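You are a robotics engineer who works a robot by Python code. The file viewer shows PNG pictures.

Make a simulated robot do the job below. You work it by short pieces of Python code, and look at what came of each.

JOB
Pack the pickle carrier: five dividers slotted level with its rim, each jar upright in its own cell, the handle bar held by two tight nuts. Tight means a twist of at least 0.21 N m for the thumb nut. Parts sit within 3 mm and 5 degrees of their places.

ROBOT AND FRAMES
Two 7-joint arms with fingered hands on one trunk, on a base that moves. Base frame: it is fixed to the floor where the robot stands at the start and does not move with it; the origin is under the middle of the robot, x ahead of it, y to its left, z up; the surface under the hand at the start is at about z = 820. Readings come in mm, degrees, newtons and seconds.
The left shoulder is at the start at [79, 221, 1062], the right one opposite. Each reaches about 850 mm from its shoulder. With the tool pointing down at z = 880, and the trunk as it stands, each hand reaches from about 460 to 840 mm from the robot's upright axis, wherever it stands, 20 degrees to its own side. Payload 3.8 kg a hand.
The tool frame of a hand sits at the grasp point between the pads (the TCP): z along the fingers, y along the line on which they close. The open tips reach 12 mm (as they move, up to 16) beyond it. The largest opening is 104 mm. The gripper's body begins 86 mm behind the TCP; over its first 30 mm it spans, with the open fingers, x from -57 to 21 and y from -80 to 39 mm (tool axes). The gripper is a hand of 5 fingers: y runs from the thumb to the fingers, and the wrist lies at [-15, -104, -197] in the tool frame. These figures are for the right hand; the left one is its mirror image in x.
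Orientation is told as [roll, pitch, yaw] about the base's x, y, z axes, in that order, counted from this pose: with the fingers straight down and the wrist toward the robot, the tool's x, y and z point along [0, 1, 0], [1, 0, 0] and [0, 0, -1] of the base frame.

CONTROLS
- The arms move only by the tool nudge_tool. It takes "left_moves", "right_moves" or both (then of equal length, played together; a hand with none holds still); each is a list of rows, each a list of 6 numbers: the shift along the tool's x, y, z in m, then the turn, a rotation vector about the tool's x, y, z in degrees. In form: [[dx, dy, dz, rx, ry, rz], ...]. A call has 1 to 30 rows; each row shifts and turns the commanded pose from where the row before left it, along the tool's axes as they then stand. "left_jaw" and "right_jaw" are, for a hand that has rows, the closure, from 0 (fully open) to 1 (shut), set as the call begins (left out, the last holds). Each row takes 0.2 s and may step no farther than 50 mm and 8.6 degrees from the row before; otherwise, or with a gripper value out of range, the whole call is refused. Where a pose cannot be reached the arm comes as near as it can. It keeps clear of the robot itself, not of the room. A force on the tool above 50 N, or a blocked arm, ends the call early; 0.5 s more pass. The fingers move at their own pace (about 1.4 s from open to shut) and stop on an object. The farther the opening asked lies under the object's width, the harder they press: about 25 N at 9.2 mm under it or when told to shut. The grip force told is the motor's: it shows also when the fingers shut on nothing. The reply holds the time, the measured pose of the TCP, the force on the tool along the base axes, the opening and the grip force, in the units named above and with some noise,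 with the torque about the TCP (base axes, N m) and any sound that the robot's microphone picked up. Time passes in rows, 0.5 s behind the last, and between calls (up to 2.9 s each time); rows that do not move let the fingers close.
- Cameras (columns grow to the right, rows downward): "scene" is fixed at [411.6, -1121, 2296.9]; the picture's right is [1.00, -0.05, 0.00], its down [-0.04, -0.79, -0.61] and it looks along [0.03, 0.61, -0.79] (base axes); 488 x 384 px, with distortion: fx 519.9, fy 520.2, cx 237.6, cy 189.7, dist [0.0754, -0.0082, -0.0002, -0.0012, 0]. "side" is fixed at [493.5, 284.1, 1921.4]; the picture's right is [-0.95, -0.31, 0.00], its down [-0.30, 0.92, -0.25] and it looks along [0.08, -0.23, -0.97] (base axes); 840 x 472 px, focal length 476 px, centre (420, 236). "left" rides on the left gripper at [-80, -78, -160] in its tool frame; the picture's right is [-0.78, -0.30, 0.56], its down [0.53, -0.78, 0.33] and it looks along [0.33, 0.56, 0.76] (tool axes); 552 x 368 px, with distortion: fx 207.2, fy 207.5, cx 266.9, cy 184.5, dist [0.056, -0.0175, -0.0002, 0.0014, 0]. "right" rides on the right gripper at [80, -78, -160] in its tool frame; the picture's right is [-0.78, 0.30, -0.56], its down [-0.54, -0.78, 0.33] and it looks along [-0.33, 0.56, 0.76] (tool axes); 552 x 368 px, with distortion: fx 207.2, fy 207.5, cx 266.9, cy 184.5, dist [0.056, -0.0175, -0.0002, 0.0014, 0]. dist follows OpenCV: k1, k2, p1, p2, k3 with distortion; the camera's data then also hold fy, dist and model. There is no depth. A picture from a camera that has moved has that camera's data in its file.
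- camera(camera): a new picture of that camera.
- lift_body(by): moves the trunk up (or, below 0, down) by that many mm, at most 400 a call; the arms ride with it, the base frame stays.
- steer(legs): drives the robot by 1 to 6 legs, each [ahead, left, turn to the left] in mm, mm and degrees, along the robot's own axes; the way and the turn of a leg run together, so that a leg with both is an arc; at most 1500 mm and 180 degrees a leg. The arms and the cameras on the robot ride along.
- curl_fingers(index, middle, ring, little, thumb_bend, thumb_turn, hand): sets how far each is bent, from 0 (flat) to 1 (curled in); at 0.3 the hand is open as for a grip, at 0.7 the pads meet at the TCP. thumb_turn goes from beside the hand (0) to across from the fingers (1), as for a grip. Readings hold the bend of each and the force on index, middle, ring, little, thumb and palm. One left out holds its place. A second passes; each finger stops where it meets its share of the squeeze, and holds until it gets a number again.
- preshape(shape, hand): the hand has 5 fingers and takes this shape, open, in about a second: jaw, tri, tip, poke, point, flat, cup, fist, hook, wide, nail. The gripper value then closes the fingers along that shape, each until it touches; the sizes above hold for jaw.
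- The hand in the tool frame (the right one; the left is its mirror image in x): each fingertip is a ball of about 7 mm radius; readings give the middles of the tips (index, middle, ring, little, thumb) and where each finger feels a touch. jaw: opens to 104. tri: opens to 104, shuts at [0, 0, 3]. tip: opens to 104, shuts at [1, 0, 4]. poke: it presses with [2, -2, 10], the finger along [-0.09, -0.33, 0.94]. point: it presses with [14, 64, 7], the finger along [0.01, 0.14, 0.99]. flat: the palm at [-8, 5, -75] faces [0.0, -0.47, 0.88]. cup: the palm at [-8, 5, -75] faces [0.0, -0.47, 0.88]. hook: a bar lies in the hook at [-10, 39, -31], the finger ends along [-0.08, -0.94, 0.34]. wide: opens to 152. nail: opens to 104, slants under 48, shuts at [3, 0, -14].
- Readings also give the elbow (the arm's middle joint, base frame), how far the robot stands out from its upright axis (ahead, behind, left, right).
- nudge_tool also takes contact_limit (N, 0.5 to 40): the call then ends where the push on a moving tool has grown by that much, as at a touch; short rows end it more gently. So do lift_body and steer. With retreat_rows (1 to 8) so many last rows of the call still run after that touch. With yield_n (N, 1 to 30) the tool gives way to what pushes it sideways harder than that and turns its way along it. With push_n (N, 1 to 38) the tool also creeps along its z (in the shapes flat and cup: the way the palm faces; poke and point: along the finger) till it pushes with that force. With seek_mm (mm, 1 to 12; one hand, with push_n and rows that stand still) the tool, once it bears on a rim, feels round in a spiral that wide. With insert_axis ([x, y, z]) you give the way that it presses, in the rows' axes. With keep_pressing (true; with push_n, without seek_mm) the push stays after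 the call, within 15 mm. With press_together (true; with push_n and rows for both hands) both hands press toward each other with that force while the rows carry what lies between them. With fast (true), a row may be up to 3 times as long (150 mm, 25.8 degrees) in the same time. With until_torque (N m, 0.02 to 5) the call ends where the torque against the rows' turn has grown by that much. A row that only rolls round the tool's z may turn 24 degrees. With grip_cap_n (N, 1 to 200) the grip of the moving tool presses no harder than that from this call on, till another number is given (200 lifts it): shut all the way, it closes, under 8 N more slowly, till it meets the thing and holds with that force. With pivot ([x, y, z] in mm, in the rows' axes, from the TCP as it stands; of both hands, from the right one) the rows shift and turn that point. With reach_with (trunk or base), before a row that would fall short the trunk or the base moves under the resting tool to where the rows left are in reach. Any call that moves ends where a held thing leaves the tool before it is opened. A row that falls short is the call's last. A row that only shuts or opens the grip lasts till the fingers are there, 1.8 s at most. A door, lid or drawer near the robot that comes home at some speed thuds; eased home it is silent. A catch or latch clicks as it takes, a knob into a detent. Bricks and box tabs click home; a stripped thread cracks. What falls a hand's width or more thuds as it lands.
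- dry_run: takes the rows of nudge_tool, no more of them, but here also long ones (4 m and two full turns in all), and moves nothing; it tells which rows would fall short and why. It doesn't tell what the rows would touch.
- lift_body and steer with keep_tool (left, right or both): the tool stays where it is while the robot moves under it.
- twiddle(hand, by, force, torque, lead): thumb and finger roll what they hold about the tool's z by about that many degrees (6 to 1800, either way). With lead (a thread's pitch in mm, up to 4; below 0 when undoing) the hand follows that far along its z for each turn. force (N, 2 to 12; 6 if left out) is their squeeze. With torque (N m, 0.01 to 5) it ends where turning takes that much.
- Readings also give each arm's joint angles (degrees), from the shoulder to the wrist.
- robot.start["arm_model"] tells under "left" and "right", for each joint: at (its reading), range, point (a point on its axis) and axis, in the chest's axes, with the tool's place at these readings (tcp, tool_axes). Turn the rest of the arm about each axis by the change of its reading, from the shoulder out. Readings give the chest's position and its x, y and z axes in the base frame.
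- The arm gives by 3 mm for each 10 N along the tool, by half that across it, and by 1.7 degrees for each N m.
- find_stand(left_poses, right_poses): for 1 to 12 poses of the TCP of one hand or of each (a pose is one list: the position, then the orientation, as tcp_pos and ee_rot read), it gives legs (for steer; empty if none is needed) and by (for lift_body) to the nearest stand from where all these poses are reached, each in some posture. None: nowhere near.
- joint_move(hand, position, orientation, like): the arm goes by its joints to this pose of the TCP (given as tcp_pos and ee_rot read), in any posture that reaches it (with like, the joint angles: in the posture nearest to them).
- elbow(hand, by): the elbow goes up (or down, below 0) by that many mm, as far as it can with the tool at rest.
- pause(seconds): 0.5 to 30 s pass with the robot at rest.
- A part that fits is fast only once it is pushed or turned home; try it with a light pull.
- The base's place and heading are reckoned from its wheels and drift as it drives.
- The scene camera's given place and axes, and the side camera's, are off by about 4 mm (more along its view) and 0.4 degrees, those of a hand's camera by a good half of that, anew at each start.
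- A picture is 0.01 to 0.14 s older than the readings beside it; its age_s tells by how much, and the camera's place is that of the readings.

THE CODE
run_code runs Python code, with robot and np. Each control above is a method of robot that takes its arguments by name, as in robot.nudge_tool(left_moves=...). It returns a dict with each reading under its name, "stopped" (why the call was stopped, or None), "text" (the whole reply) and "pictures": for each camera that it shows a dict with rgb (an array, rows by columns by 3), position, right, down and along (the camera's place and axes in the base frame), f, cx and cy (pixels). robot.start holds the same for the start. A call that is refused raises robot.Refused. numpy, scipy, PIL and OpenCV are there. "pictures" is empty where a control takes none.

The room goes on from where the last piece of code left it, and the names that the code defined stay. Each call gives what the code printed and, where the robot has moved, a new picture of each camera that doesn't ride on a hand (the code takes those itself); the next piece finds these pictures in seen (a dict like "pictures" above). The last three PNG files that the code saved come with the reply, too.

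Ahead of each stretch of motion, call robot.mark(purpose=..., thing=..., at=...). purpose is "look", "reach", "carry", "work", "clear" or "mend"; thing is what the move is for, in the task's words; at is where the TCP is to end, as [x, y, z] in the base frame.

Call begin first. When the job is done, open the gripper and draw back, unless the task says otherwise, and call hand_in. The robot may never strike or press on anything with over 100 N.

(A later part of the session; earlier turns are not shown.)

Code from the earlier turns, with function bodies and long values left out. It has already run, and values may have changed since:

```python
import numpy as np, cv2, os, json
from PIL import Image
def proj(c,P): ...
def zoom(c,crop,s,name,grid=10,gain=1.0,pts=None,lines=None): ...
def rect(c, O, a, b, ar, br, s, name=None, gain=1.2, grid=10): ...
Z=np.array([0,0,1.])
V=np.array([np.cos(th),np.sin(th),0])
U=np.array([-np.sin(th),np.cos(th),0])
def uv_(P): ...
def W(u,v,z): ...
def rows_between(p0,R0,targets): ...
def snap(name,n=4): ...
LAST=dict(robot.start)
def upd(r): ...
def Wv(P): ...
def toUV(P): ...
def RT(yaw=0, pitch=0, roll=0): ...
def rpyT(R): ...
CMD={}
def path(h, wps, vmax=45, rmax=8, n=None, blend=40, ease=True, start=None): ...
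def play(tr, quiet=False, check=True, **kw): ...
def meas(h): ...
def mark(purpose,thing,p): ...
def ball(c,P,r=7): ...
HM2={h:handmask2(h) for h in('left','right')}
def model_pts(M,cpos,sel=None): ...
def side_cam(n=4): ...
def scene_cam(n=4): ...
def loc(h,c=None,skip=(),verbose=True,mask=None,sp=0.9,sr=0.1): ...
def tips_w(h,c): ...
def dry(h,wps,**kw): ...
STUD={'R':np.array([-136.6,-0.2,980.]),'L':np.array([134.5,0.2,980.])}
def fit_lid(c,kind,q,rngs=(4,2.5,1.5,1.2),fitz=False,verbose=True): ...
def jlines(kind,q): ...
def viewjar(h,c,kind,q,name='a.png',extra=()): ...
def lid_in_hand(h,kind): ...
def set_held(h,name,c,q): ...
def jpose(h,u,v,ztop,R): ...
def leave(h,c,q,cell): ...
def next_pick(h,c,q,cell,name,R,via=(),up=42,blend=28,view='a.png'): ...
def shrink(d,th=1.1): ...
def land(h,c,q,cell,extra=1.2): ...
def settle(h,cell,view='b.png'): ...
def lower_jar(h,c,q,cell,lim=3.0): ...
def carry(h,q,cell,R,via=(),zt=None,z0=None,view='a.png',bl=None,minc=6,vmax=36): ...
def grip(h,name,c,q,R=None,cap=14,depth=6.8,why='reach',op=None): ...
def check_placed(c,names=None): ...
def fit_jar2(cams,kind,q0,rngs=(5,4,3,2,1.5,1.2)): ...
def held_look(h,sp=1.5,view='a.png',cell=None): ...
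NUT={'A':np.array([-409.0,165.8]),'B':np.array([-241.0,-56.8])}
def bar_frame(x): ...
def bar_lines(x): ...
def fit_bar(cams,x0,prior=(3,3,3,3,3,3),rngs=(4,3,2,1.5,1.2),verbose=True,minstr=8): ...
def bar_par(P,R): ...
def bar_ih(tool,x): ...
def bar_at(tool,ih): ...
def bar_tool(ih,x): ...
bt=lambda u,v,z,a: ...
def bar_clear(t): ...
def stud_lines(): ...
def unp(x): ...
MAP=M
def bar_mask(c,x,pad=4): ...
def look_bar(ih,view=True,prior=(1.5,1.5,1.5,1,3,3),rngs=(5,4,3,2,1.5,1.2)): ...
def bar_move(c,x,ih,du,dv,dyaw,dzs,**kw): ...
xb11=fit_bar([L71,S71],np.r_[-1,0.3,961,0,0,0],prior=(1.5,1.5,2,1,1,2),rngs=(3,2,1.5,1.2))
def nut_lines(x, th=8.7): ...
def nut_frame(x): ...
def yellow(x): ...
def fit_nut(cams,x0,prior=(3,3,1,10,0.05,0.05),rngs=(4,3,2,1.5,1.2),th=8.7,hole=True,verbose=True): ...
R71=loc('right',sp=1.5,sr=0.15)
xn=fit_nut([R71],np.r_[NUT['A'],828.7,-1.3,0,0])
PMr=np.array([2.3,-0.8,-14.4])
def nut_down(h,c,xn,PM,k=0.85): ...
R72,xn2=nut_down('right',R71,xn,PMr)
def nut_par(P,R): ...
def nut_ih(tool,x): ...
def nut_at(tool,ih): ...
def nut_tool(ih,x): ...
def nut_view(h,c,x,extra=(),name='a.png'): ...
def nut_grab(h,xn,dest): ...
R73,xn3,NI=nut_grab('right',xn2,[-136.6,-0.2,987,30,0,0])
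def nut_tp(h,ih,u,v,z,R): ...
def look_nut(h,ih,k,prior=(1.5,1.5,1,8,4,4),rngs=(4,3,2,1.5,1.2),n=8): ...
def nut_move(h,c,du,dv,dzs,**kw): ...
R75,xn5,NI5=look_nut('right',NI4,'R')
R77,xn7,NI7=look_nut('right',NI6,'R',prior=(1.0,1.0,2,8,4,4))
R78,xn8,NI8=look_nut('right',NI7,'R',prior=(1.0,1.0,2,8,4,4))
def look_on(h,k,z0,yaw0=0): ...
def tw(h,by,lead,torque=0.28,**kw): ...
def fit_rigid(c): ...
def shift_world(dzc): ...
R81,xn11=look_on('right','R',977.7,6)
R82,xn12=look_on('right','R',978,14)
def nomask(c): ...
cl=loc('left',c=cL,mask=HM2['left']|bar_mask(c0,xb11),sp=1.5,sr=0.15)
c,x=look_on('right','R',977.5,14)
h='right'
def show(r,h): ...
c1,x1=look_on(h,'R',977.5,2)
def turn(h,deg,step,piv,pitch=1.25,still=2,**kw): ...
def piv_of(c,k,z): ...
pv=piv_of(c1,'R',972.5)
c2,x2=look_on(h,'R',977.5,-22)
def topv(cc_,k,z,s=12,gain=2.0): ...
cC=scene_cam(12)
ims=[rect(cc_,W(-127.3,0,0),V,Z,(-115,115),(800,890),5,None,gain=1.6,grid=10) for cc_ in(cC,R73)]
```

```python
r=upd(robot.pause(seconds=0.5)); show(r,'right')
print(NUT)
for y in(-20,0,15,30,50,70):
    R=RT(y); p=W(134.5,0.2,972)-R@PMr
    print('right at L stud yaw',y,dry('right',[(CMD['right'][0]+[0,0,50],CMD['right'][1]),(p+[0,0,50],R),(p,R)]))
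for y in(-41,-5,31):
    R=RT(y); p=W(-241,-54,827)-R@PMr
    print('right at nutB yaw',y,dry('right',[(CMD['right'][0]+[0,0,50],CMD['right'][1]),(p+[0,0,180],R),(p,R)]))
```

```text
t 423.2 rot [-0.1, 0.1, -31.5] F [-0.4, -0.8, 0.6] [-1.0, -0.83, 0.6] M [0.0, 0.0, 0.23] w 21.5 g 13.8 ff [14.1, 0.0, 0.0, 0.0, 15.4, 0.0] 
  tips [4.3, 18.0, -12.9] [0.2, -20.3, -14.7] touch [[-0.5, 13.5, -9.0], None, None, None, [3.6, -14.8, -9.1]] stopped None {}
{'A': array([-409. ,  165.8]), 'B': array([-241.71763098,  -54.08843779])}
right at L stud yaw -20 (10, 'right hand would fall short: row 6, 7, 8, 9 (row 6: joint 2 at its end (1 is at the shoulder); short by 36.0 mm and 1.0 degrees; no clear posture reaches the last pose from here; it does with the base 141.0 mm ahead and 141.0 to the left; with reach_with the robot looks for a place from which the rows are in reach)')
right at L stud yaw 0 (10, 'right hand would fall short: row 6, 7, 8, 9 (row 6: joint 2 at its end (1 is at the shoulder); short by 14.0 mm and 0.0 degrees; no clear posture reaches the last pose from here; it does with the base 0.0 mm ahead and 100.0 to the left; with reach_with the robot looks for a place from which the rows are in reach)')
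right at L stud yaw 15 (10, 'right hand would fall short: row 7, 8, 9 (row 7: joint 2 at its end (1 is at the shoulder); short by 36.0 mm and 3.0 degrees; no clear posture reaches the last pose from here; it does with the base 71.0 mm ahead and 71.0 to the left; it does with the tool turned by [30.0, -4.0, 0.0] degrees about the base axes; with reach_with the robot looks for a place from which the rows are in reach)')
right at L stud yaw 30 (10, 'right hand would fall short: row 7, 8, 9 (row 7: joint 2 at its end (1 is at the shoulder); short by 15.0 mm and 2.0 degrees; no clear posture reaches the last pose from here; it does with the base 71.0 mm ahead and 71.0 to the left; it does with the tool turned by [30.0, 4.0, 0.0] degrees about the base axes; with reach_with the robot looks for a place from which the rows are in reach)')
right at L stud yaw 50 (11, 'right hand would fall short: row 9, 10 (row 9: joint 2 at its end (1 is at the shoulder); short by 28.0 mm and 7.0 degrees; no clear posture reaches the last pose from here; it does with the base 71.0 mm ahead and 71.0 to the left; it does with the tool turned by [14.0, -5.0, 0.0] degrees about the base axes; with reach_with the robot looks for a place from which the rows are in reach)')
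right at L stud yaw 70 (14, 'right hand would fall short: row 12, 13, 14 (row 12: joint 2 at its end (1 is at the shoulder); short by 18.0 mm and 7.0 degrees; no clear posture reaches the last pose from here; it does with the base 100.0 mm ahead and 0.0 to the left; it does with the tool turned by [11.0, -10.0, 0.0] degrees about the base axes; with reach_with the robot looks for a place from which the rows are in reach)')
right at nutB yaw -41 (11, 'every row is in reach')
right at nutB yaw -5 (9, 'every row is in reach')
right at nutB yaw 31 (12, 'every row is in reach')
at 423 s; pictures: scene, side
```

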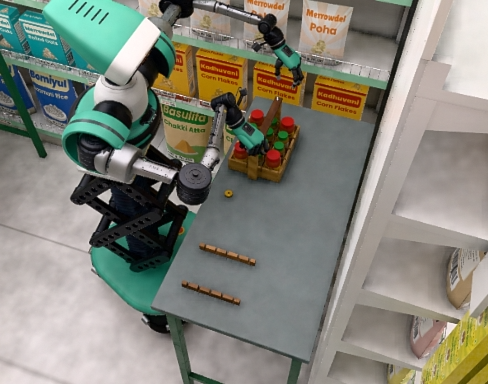

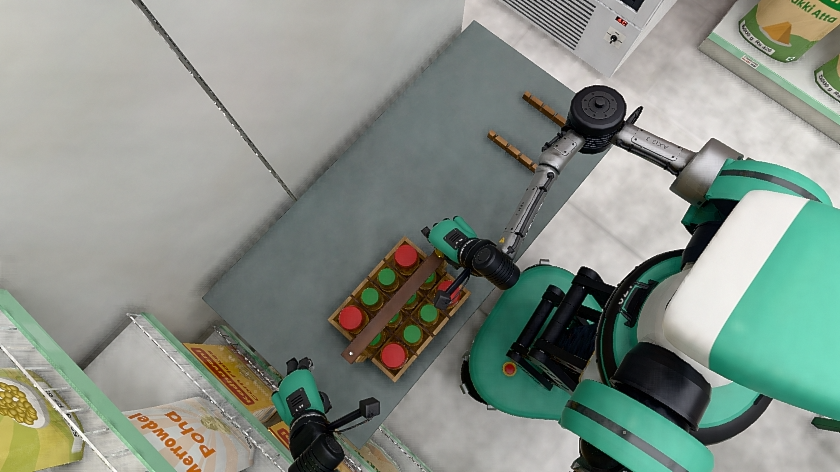

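```python
PMl=np.array([-2.3,-0.8,-14.4])
CMD['right']=list(c2['tool']); CMD['left']=list(cl['tool'])
p0,R0=CMD['right']
RPARK=(W(-440,60,1005),RT(0))
tr_r=[(p0,R0)]*2+path('right',[(p0+[0,0,50],R0),RPARK],vmax=45,blend=18)
RB=RT(-41); pB=W(NUT['B'][0],NUT['B'][1],844)-RB@PMl
tr_l=path('left',[(W(110,-62,1000),RT(-22)),(pB+[0,0,165],RB),(pB,RB)],vmax=45,blend=[50,45])
print(len(tr_r),len(tr_l))
tr_l=[tuple(CMD['left'])]*2+tr_l
n=max(len(tr_r),len(tr_l))
for i in range(n):
    a=tr_r[min(i,len(tr_r)-1)]; b=tr_l[min(i,len(tr_l)-1)]; print(i,uv_(a[0]),uv_(b[0]),round(rpyT(b[1])[2]))
args={h+'_moves':[[float(x) for x in row] for row in rows_between(*CMD[h],list(t)+[t[-1]]*(n-len(t)))] for h,t in(('right',tr_r),('left',tr_l))}
print(robot.dry_run(**args)['text'])
```

```text
12 16
0 [-138.6    0.5  959.1] [217.4   8.1 988.4] -14
1 [-138.6    0.5  959.1] [217.4   8.1 988.4] -14
2 [-138.6    0.5  979.7] [199.4  -3.6 990.3] -16
3 [-157.     4.2 1008.8] [163.5 -27.1 994.2] -18
4 [-197.4   12.1 1008.3] [126.3 -48.4 997.7] -21
5 [-237.8   20.1 1007.8] [ 84.9 -59.4 999.3] -23
6 [-278.3   28.1 1007.2] [ 41.8 -60.1 998.9] -26
7 [-318.7   36.1 1006.7] [ -1.2 -58.8 998.3] -28
8 [-359.1   44.  1006.1] [-44.3 -57.6 997.6] -30
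9 [-399.6   52.  1005.6] [-87.3 -56.4 997. ] -33
10 [-427.9   57.6 1005.2] [-130.4  -55.1  996.3] -35
11 [-440.   60. 1005.] [-173.5  -53.9  995.6] -37
12 [-440.   60. 1005.] [-216.1  -52.7  991.8] -40
13 [-440.   60. 1005.] [-240.   -52.   958.8] -41
14 [-440.   60. 1005.] [-240.5  -52.   915.8] -41
15 [-440.   60. 1005.] [-240.5  -52.   872.7] -41
16 [-440.   60. 1005.] [-240.5  -52.   842.5] -41
17 [-440.   60. 1005.] [-240.5  -52.   829.6] -41
every row is in reach
left fingertips at the last pose, as now bent (base frame): [[438.0, -39.0, 825.0], [453.0, -32.0, 825.0], [450.0, 13.0, 885.0], [459.0, 18.0, 891.0], [415.0, 27.0, 826.0]]
right fingertips at the last pose, as now bent (base frame): [[471.0, -235.0, 1018.0], [446.0, -239.0, 1064.0], [438.0, -253.0, 1071.0], [433.0, -264.0, 1076.0], [434.0, -224.0, 1019.0]]
at 423 s; pictures: scene, side
```

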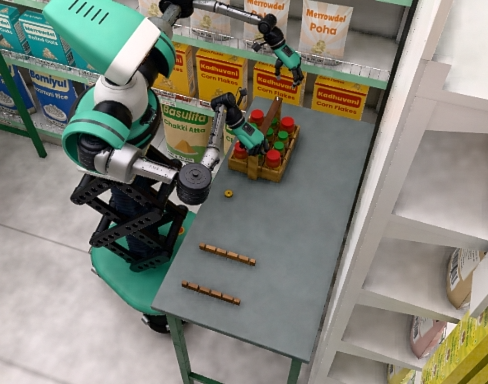

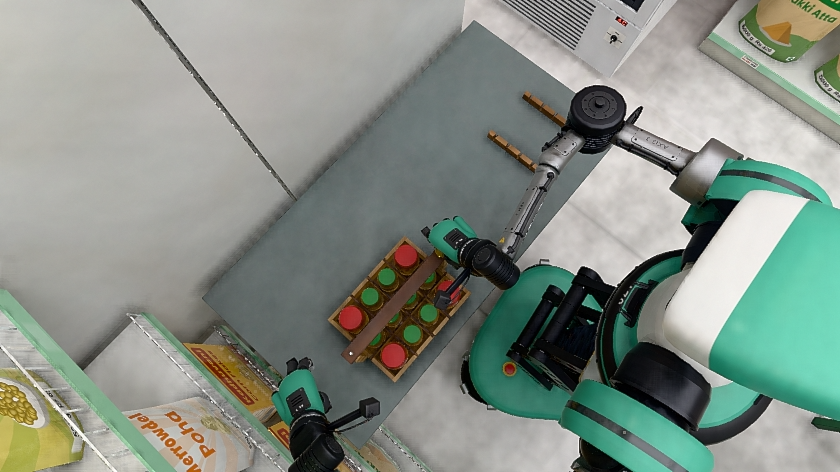

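```python
mark('reach','second thumb nut',pB)
r=upd(robot.preshape(shape='nail',hand='left')); print(r['left_fingertips'],r['left_grip_width'])
r=play({'right':tr_r,'left':tr_l},right_jaw=0.625,left_jaw=0.625)
print(r['left_fingertips'])
L90=loc('left',c=snap('left',8),sp=1.5,sr=0.15)
print(proj(L90,[W(-136.6,0,970)]),uv_(np.array(L90['position'])))
Image.fromarray(cv2.resize(L90['rgb'],None,fx=2,fy=2,interpolation=cv2.INTER_CUBIC)).save('l.png')
```

```text
[[-0.5, 53.7, 3.9], [8.6, -4.2, -41.9], [25.5, -6.4, -55.5], [35.7, -7.9, -61.6], [-0.3, -59.2, 2.2]] 93.8
right t 429.9 tcp [-443.1   56.9 1007.3] cmd [-440.   60. 1005.] rot [ 0.2  0.1 -1. ] F [1.3, 0.3, -0.5] M [0.03, 0.03, 0.02] w 40.4 g 0.0 ff [0.0, 0.0, 0.0, 0.1, 0.1, 0.1] 
   q [91.1, 73.4, -85.0, 130.9, 55.8, -76.5, 68.6] elbow [-738.6 -223.3 1194. ] stopped None
left t 429.9 tcp [-241.4  -52.5  830.7] cmd [-240.5  -52.   829.6] rot [ -0.1   0.1 -41.3] F [-0.7, 0.2, -0.1] M [-0.01, 0.0, 0.01] w 40.3 g 0.1 ff [0.1, 0.1, 0.0, 0.0, 0.1, 0.0] 
   q [35.7, 34.9, -62.9, 121.0, 29.6, -66.5, 23.6] elbow [ 121.8 -286.5  987. ] stopped None
   extra {"left joints allow a turn about the tool's z of": [200.0, -100.0], "right joints allow a turn about the tool's z of": [110.0, -220.0]}
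[[-1.4, 27.4, -14.1], [8.7, -4.7, -47.4], [24.3, -7.3, -55.5], [37.3, -7.7, -62.3], [0.0, -27.7, -14.6]]
left n 1 nz [0. 0. 0. 0. 0. 0.] true tcp [-241.5  -48.   829.3] [ -0.1    0.13 -40.86] cmd [-240.5  -52.   829.6] [  0.   0. -41.] true-cmd [-1.   3.9 -0.3]
[[-44.41213948 333.9865242 ]] [-251.6 -159.   988.3]
at 430 s; pictures: scene, side, l.png
```

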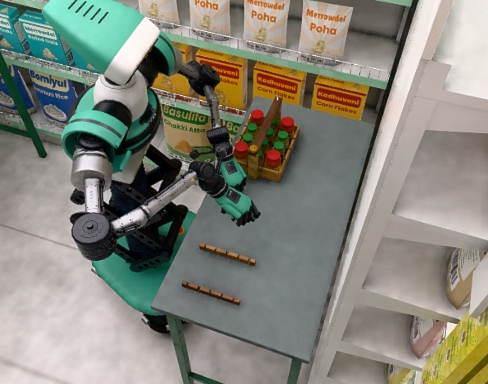

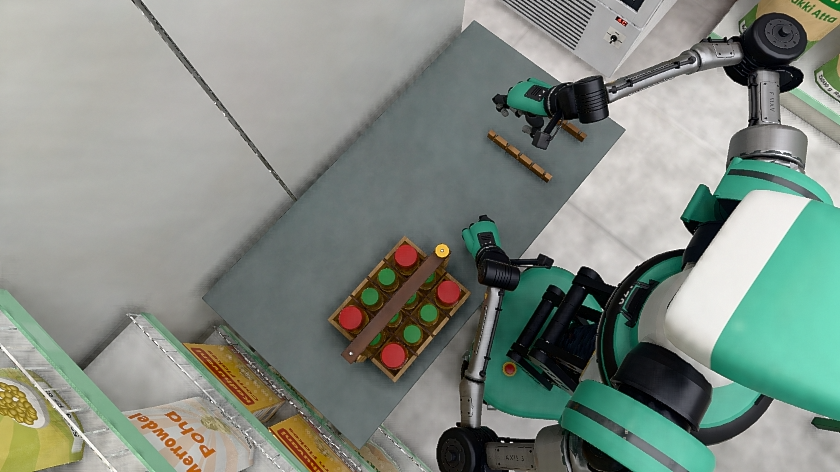

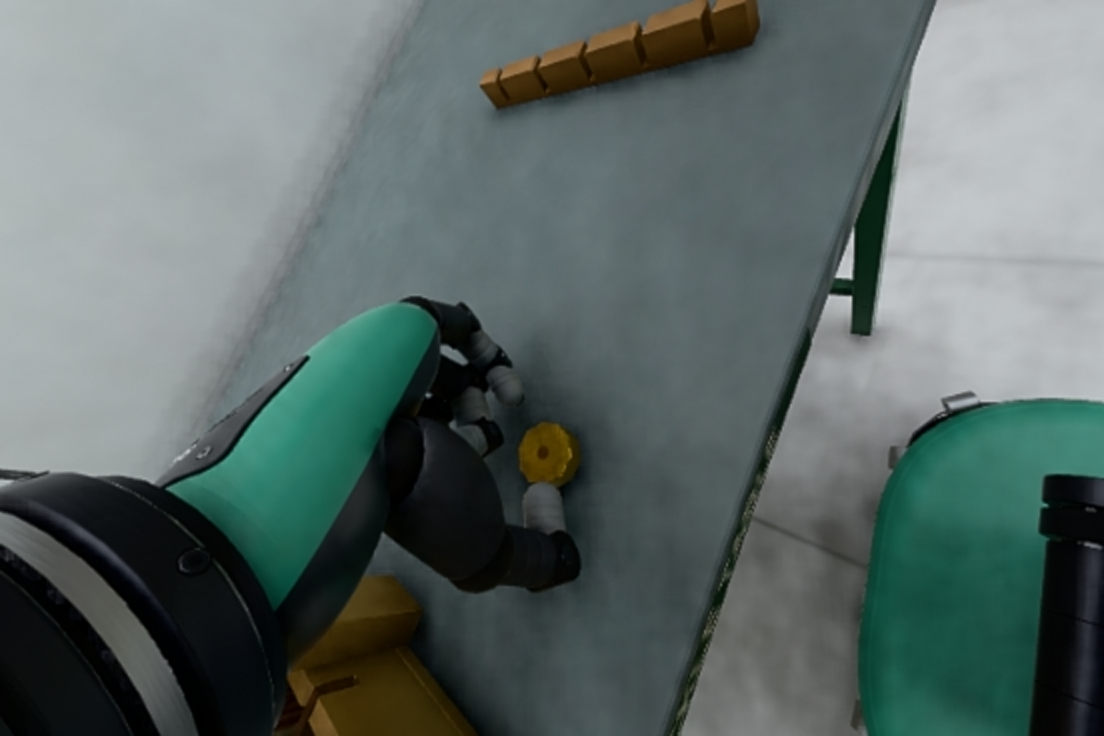

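```python
xs=[fit_nut([L90],np.r_[NUT['B'],830,y,0,0],prior=(4,4,1,12,.05,.05),rngs=(6,4,3,2,1.5,1.2)) for y in(-53,-41,-29)]
xB=xs[1]; tp=tips_w('left',L90)[[0,4]]; P,R=nut_frame(xB); print('tips in nut frame',np.round((tp-P)@R,1))
a=zoom(L90,(235,180,315,270),8,None,gain=1.4,lines=nut_lines(xB)+[ball(L90,t) for t in tp]); b=zoom(L90,(235,180,315,270),8,None,gain=1.6); Image.fromarray(np.hstack([a,b])).save('a.png')
S90=side_cam(8); C90=scene_cam(12)
q=proj(C90,[W(-136.6,0,970)])[0]; x0,y0=int(q[0])-20,int(q[1])-20
a=zoom(C90,(x0,y0,x0+40,y0+40),16,None,gain=1.5,lines=bar_lines(xb11)+nut_lines(np.r_[STUD['R'][:2],977.5,0,0,0],10)[:2]); b=zoom(C90,(x0,y0,x0+40,y0+40),16,None,gain=1.5); Image.fromarray(np.hstack([a,b])).save('b.png')
print(fit_rigid(S90))
```

```text
nut [-239.18  -50.95  829.1   -40.42    0.      0.  ] sd [0.16 0.49 0.73 2.64 0.05 0.05] [25, 14]
nut [-239.17  -51.    829.15  -41.91    0.      0.  ] sd [0.16 0.52 0.76 2.76 0.05 0.05] [25, 14]
nut [-239.24  -50.95  829.09  -39.45    0.      0.  ] sd [0.17 0.49 0.73 2.78 0.05 0.05] [25, 14]
tips in nut frame [[  0.6  31.2  14.2]
 [  0.2 -23.9  14.8]]
(array([-0.00116402,  0.02274763,  0.02628364]), 313)
at 430 s; pictures: a.png, b.png
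```

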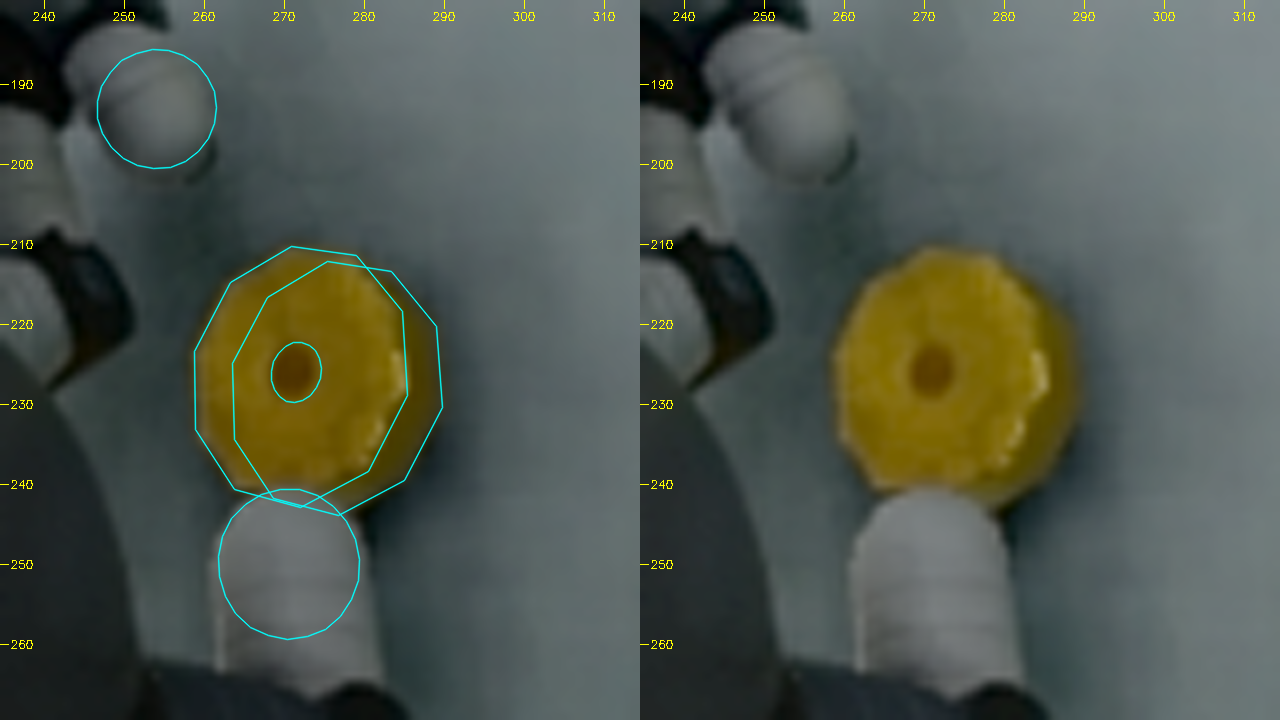

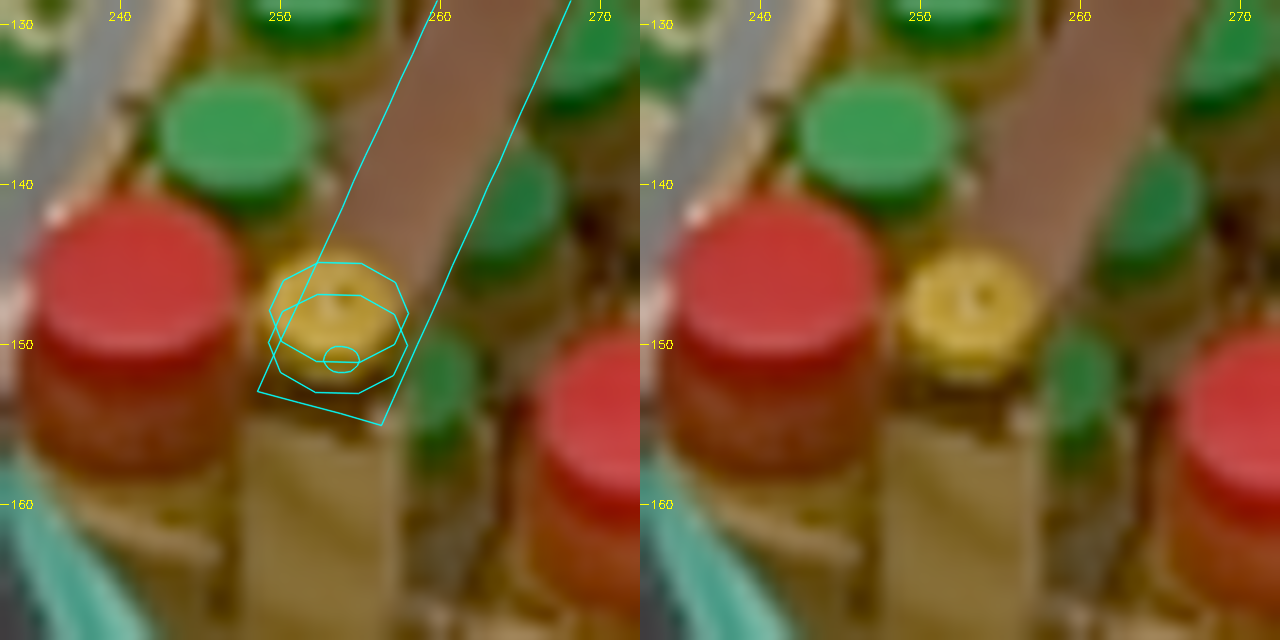

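```python
xBd=xB.copy(); xBd[2]=828.6; xBd[3]=-41
L91,xB2=nut_down('left',L90,xBd,PMl)
print(LAST['left_fingertips'])
```

```text
corr [  3.   -0.7 -13.5]
[0.2, -0.4, 0.2] [0.1, 0.1, 0.0, 0.0, 0.0, 0.1]
push [0.4, -0.2, 3.6] [0.02, 0.08, 1.57] [2.9, 0.0, 0.1, 0.1, 0.3, 0.0] [[-5.3, 21.9, -7.2], None, None, None, None]
left n 0 nz [0. 0. 0. 0. 0. 0.] true tcp [-238.1  -48.9  812.3] [  0.29  -0.39 -40.76] cmd [-238.4  -51.9  812.3] [  0.29  -0.39 -41.16] true-cmd [ 0.3  3.  -0. ]
nut [-239.55  -50.08  828.88  -38.89    0.      0.  ] sd [0.14 0.51 0.67 2.66 0.05 0.05] [22, 13]
tips in nut frame [[  0.3  25.7  -1.8]
 [ -2.7 -27.8  -2.1]]
[[-1.3, 25.8, -14.6], [8.7, -4.7, -47.4], [24.3, -7.3, -55.5], [37.3, -7.7, -62.3], [0.0, -27.7, -14.6]]
at 432 s; pictures: scene, side, a.png
```

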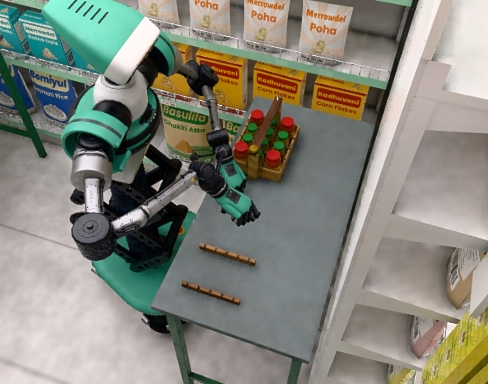

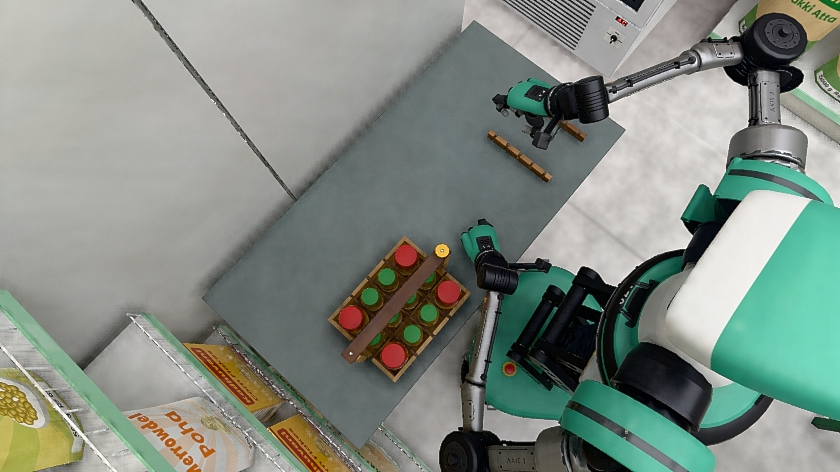

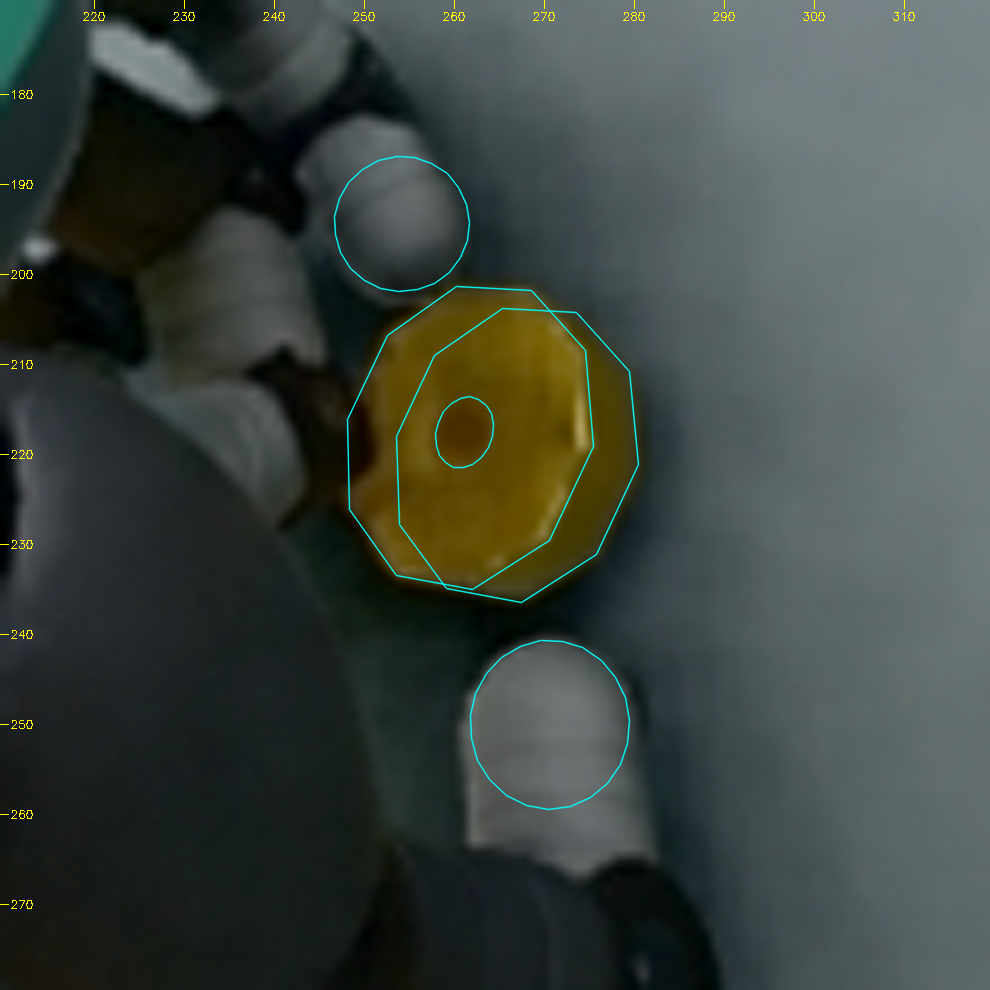

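```python
def nut_grab(h,xn,dest):
    r=play({h:[CMD[h]]*3},push_n=3,grip_cap_n=5,**{h+'_jaw':1.0}); print(r[h+'_fingertips'][0],r[h+'_fingertips'][4])
    assert 20<r[h+'_grip_width']<30
    c=loc(h,sp=1.5,sr=0.15,verbose=False); tp=tips_w(h,c)[[0,4]]; m=toUV(tp.mean(0))[0]
    x=fit_nut([c],np.r_[m[:2],829.2,xn[3],0,0],prior=(2,2,1,10,.05,.05)); ih=nut_ih(c['tool'],x); print('in hand',np.round(ih[0],1))
    CMD[h]=list(c['tool']); p0,R=CMD[h]; mark('carry','second thumb nut',nut_tool(ih,dest)[0])
    r=play({h:[(p0+[0,0,z],R) for z in(6,14,22,30)]}); assert not r['stopped']
    c=loc(h,c=snap(h,10),sp=1.5,sr=0.15,verbose=False); x=fit_nut([c],nut_at(c['tool'],ih),prior=(1.5,1.5,1,8,5,5)); ih=nut_ih(c['tool'],x); print('in hand',np.round(ih[0],1))
    nut_view(h,c,x); return c,x,ih
L92,xB3,NB=nut_grab('left',xB2,np.r_[134.5,0.2,981,-5,0,0])
print(LAST['left_touch'],LAST['left_fingertips'])
```

```text
left t 433.6 tcp [-237.7  -53.3  811.9] cmd [-238.4  -51.9  811.8] rot [  0.3  -0.3 -41.4] F [0.9, -0.2, 2.8] M [-0.03, 0.01, 0.06] w 24.8 g 4.7 ff [4.5, 0.1, 0.1, 0.0, 3.0, 0.0] 
   q [33.9, 35.7, -63.7, 119.7, 27.6, -63.5, 23.2] elbow [ 123.1 -292.9  986.3] stopped None
   extra {'left_mean force': [0.46, -0.48, 3.07], 'left_touch': [[-5.1, 13.3, -11.7], None, None, None, [-4.3, -17.2, -14.5]], 'right_mean force': [-0.18, -0.1, 0.2], "left joints allow a turn about the tool's z of": [200.0, -100.0]}
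[-3.1, 17.6, -13.9] [-2.2, -20.8, -15.8]
nut [-239.33  -51.61  829.12  -42.99    0.     -0.  ] sd [0.19 0.59 0.75 3.43 0.05 0.05] [20, 14]
in hand [ -2.7  -1.1 -17.3]
left t 434.8 tcp [-237.8  -53.   842. ] cmd [-238.   -48.9  841.8] rot [  0.3  -0.2 -41.3] F [-0.8, 0.0, -1.2] M [-0.07, -0.04, -0.02] w 23.0 g 3.3 ff [2.9, 0.1, 0.0, 0.0, 2.9, 0.0] 
   q [35.9, 35.8, -62.0, 123.1, 30.1, -67.9, 23.7] elbow [ 124.5 -285.3  994.6] stopped None
   extra {'left_touch': [[-5.2, 12.6, -13.8], None, None, None, [-5.4, -15.2, -15.6]], "left joints allow a turn about the tool's z of": [210.0, -90.0]}
nut [-238.73  -53.49  860.17  -41.68    4.63   -0.46] sd [0.18 0.56 0.77 2.95 2.07 1.61] [24, 12]
in hand [ -3.2  -1.1 -16.8]
[[-5.2, 12.6, -13.8], None, None, None, [-5.4, -15.2, -15.6]] [[-2.2, 18.1, -14.1], [9.0, -3.8, -53.9], [24.9, -5.5, -62.3], [35.3, -7.0, -66.7], [-2.2, -20.8, -15.8]]
at 435 s; pictures: scene, side, a.png
```

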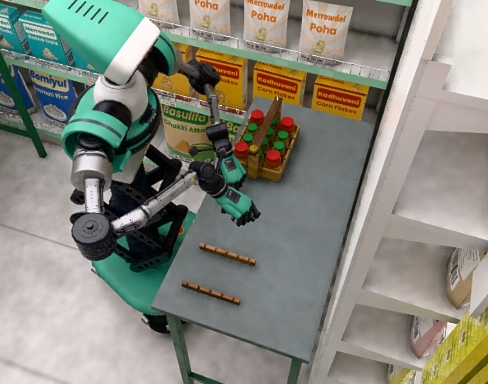

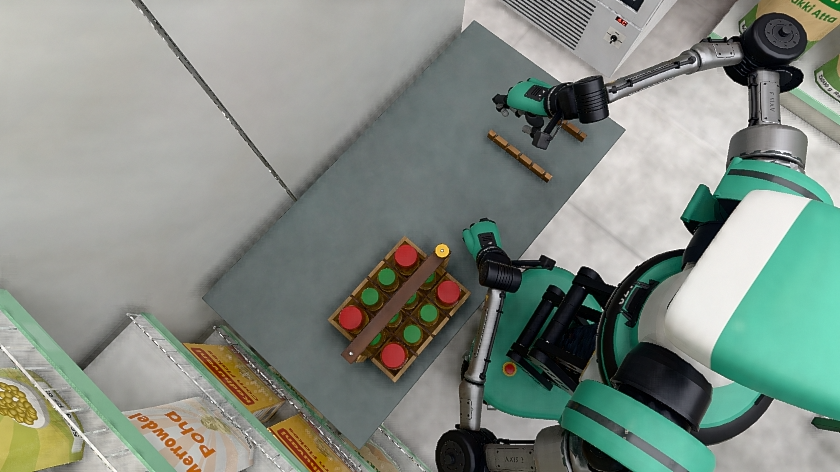

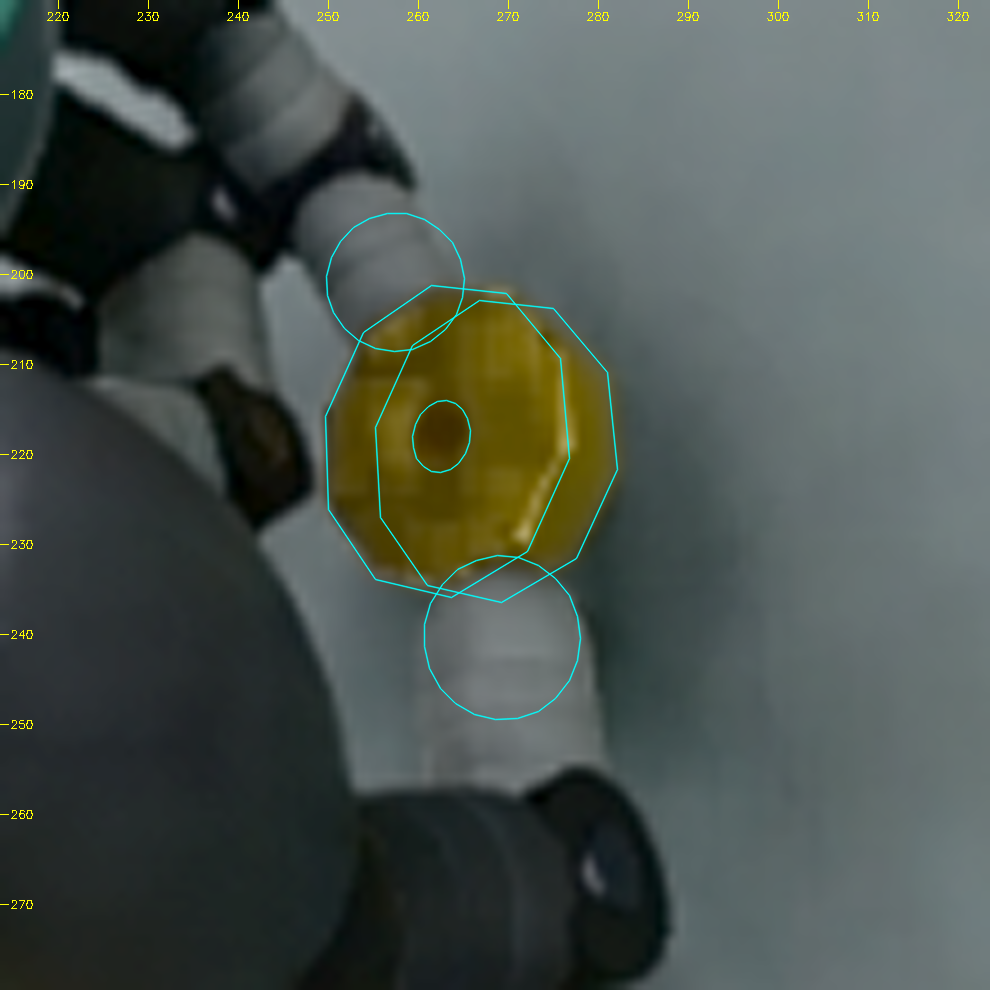

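```python
for th in(8.7,9.5):
    print('th',th)
    for nm,cc_,x0 in(('L90 flat',L90,xB),('L91 flat',L91,xB2),('L92 hand',L92,xB3),('R71 flat',R71,xn),('R72 flat',R72,xn2),('R73 hand',R73,xn3),('R75 hand',R75,xn5),('R77 on',R77,xn7),('R78 on',R78,xn8),('R81',R81,xn11)):
        x0=x0.copy(); x0[4:]=0
        x=fit_nut([cc_],x0,prior=(2,2,1.5,8,8,8),th=th,verbose=False,hole=nm!='R81'); print(nm,np.round(x,1))
```

```text
th 8.7
L90 flat [-239.2  -50.4  829.1  -40.5    1.9    3.8]
L91 flat [-239.2  -49.7  828.8  -40.8    4.1    2.6]
L92 hand [-238.8  -52.6  859.4  -39.6    3.6    0.9]
R71 flat [-410.   166.4  828.1   -0.6   -2.8    0.2]
R72 flat [-410.2  167.5  829.1   -2.2   -3.     0. ]
R73 hand [-409.   168.7  856.5    2.2   -3.3   -1.4]
R75 hand [-137.6    0.7  989.5    6.1   -1.    -5.4]
R77 on [-138.4    0.8  978.3    4.3   -6.1   -4.7]
R78 on [-138.     1.7  978.4    7.1   -2.3    1.6]
R81 [-136.5    0.4  977.4   13.6    1.1    0.3]
th 9.5
L90 flat [-238.8  -49.3  827.8  -42.     4.9    3.8]
L91 flat [-239.4  -48.7  827.9  -40.2    2.3    3.5]
L92 hand [-238.8  -51.7  858.6  -39.6    3.9    0.8]
R71 flat [-410.5  167.1  827.4   -1.1   -2.7    1.8]
R72 flat [-410.8  168.2  828.3   -2.4   -2.7    1.1]
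R73 hand [-409.7  169.5  855.4    0.2   -2.1   -1. ]
R75 hand [-137.5    0.7  989.6    6.3   -0.4   -5.2]
R77 on [-138.4    1.2  978.2    3.    -6.1   -3.6]
R78 on [-138.1    1.7  978.3    6.5   -2.3    1.5]
R81 [-136.4    0.9  977.2   13.     2.     2.4]
at 435 s; pictures: none, as the robot has not moved
```

```python
h='left'
x=fit_nut([L92],np.r_[xB3[:2],859.3,-41,0,0],prior=(2,2,.7,8,.5,.5)); NB=nut_ih(L92['tool'],x); print(np.round(NB[0],1))
CMD[h]=list(L92['tool']); p0,R0=CMD[h]
RL=RT(-5); pe,_=nut_tp(h,NB,134.5,0.2,997.5,RL)
tr=path(h,[(W(-236,-52,992),RT(-38)),(W(70,-40,996),RT(-10)),(pe+[0,0,8],RL),(pe,RL)],vmax=40,blend=[45,40,6])
for a in tr: print(uv_(a[0]),round(rpyT(a[1])[2]),end='; ')
mark('carry','second thumb nut',nut_tp(h,NB,134.5,0.2,981,RL)[0])
r=play({h:tr})
L93,xB4,NB4=look_nut(h,NB,'L',prior=(1.5,1.5,.7,8,1,1))
```

```text
nut [-238.99  -52.77  859.3   -39.83    0.07   -0.07] sd [0.16 0.46 0.58 3.02 0.49 0.48] [25, 12]
[ -2.9  -0.4 -15.9]
[-236.9  -50.7  862.7] -41; [-236.6  -51.1  901.3] -40; [-236.4  -51.5  940. ] -39; [-228.1  -51.5  977. ] -38; [-194.2  -50.4  992.5] -34; [-155.6  -48.8  993.1] -31; [-117.   -47.3  993.6] -27; [-78.4 -45.8 994.1] -24; [-39.8 -44.3 994.6] -20; [ -1.2 -42.8 995.1] -17; [ 37.3 -41.1 995.5] -13; [ 75.  -33.1 994.8] -10; [109.5 -16.1 992.2] -7; [132.5  -2.1 990. ] -5; [137.3   0.8 981.6] -5; left t 438.4 tcp [135.1   2.  976.9] cmd [137.3   0.8 981.6] rot [ 0.1  0.1 -5.5] F [-0.4, -1.2, -0.2] M [0.05, 0.02, -0.01] w 21.0 g 3.6 ff [4.6, 0.1, 0.0, 0.1, 4.4, 0.0] 
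   q [13.8, 91.3, -14.3, 118.3, 75.8, -49.6, 21.5] elbow [ 251.9 -417.1 1205.3] stopped None
   extra {'left_touch': [[-4.4, 12.4, -13.2], None, None, None, [-4.3, -15.0, -13.8]], "left joints allow a turn about the tool's z of": [180.0, -150.0]}
left n 197 nz [-1.77 -1.11 -0.61  0.05  0.06  0.01] true tcp [135.    1.8 977.6] [ 0.09  0.1  -5.11] cmd [137.3   0.8 981.6] [ 0.  0. -5.] true-cmd [-2.3  1.  -4. ]
nut [131.57   1.   993.19  -3.34   0.44  -0.07] sd [0.34 0.44 0.61 3.41 0.91 0.92] [18, 14]
in hand [ -3.5  -0.5 -15.6] bottom of hole - stud top [-2.99  0.81  5.19]
at 438 s; pictures: scene, side, a.png
```

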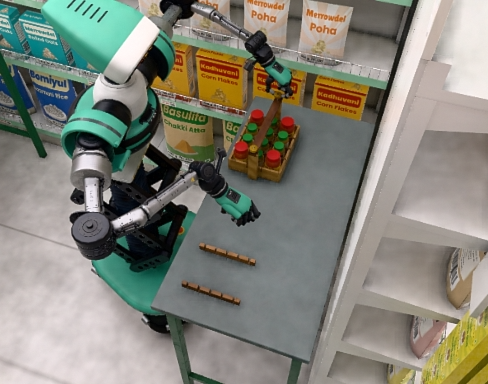

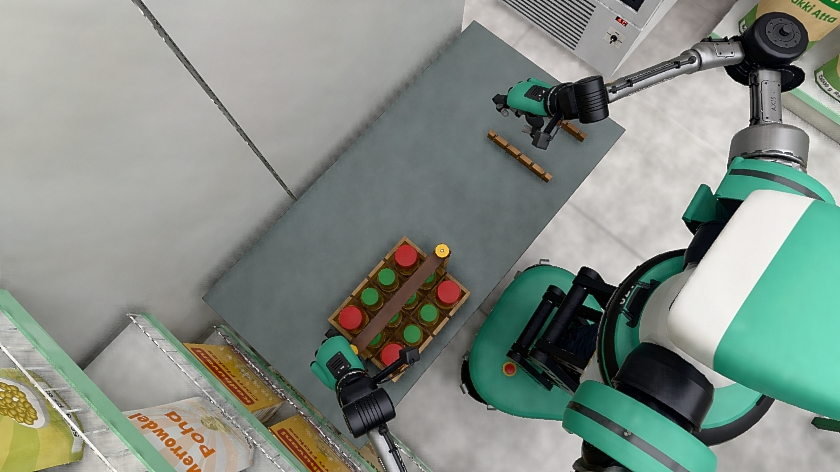

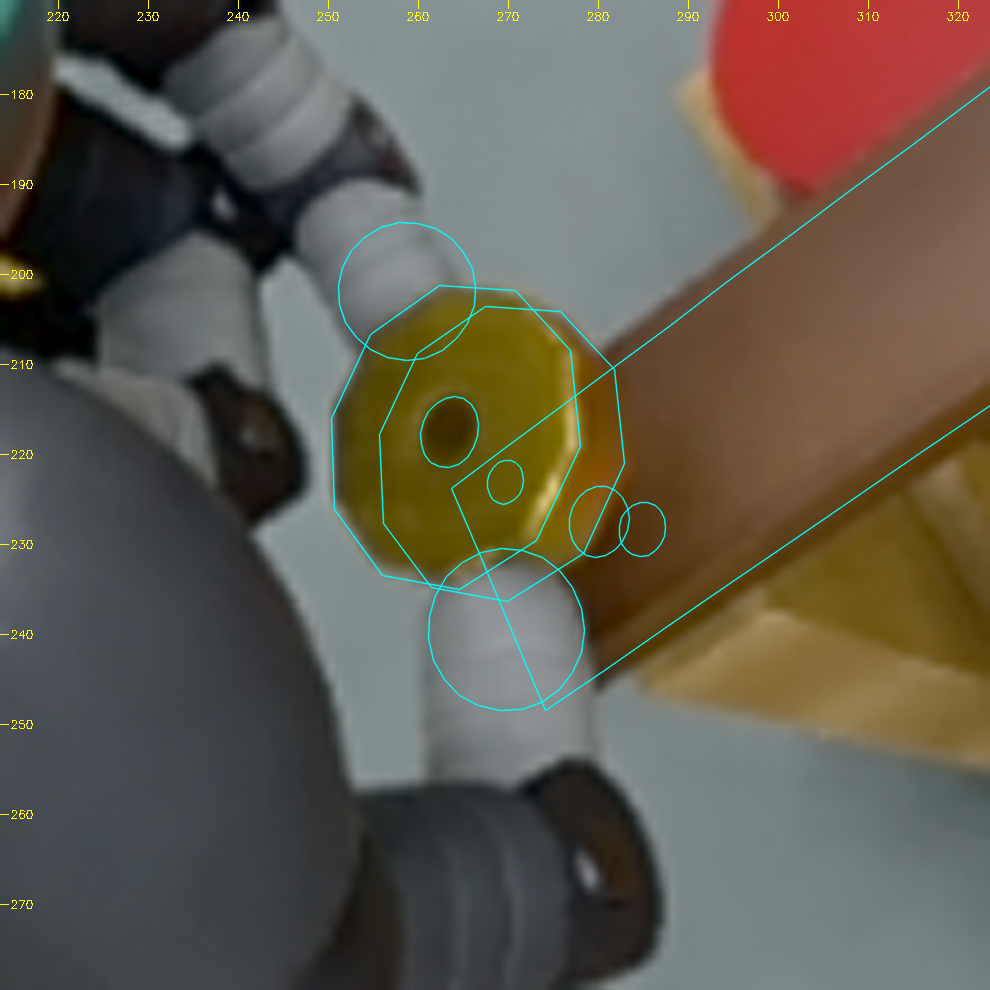

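```python
S93=side_cam(8); print(fit_rigid(S93))
Lr=dict(L93); Lr['mask']=HM2['left']
xb_=fit_bar([Lr],xb11,prior=(1,3,6,1,2,2)); xb_2=fit_bar([Lr,S93],xb11,prior=(1,3,6,1,2,2))
pts=model_pts(MAP,L93['position'])[0]
img=zoom(L93,(240,40,552,300),4,None,gain=1.6,lines=bar_lines(xb11)+stud_lines())
for q in proj(L93,pts):
    if q[0]>-5000: cv2.circle(img,(int((q[0]-240+.5)*4),int((q[1]-40+.5)*4)),1,(255,0,255),-1)
Image.fromarray(img).save('a.png')
ims=[rect(cc_,W(0,-14,0),U,Z,(60,170),(935,990),8,None,gain=2.0,grid=5) for cc_ in(cl,L93)]
Image.fromarray(np.vstack(ims)).save('b.png')
```

```text
(array([-0.01328854,  0.07411443,  0.04472255]), 292)
bar [ -0.67   0.59 963.23   0.21   0.29   0.22] sd [1.   1.16 2.48 0.29 0.59 1.67] [[35, 32, 0, 0, 0, 0]]
bar [ -2.25   0.44 963.55   0.17   0.37   0.52] sd [0.42 0.19 0.44 0.13 0.3  0.51] [[35, 32, 0, 0, 0, 0], [46, 44, 5, 6, 16, 5]]
at 438 s; pictures: a.png, b.png
```

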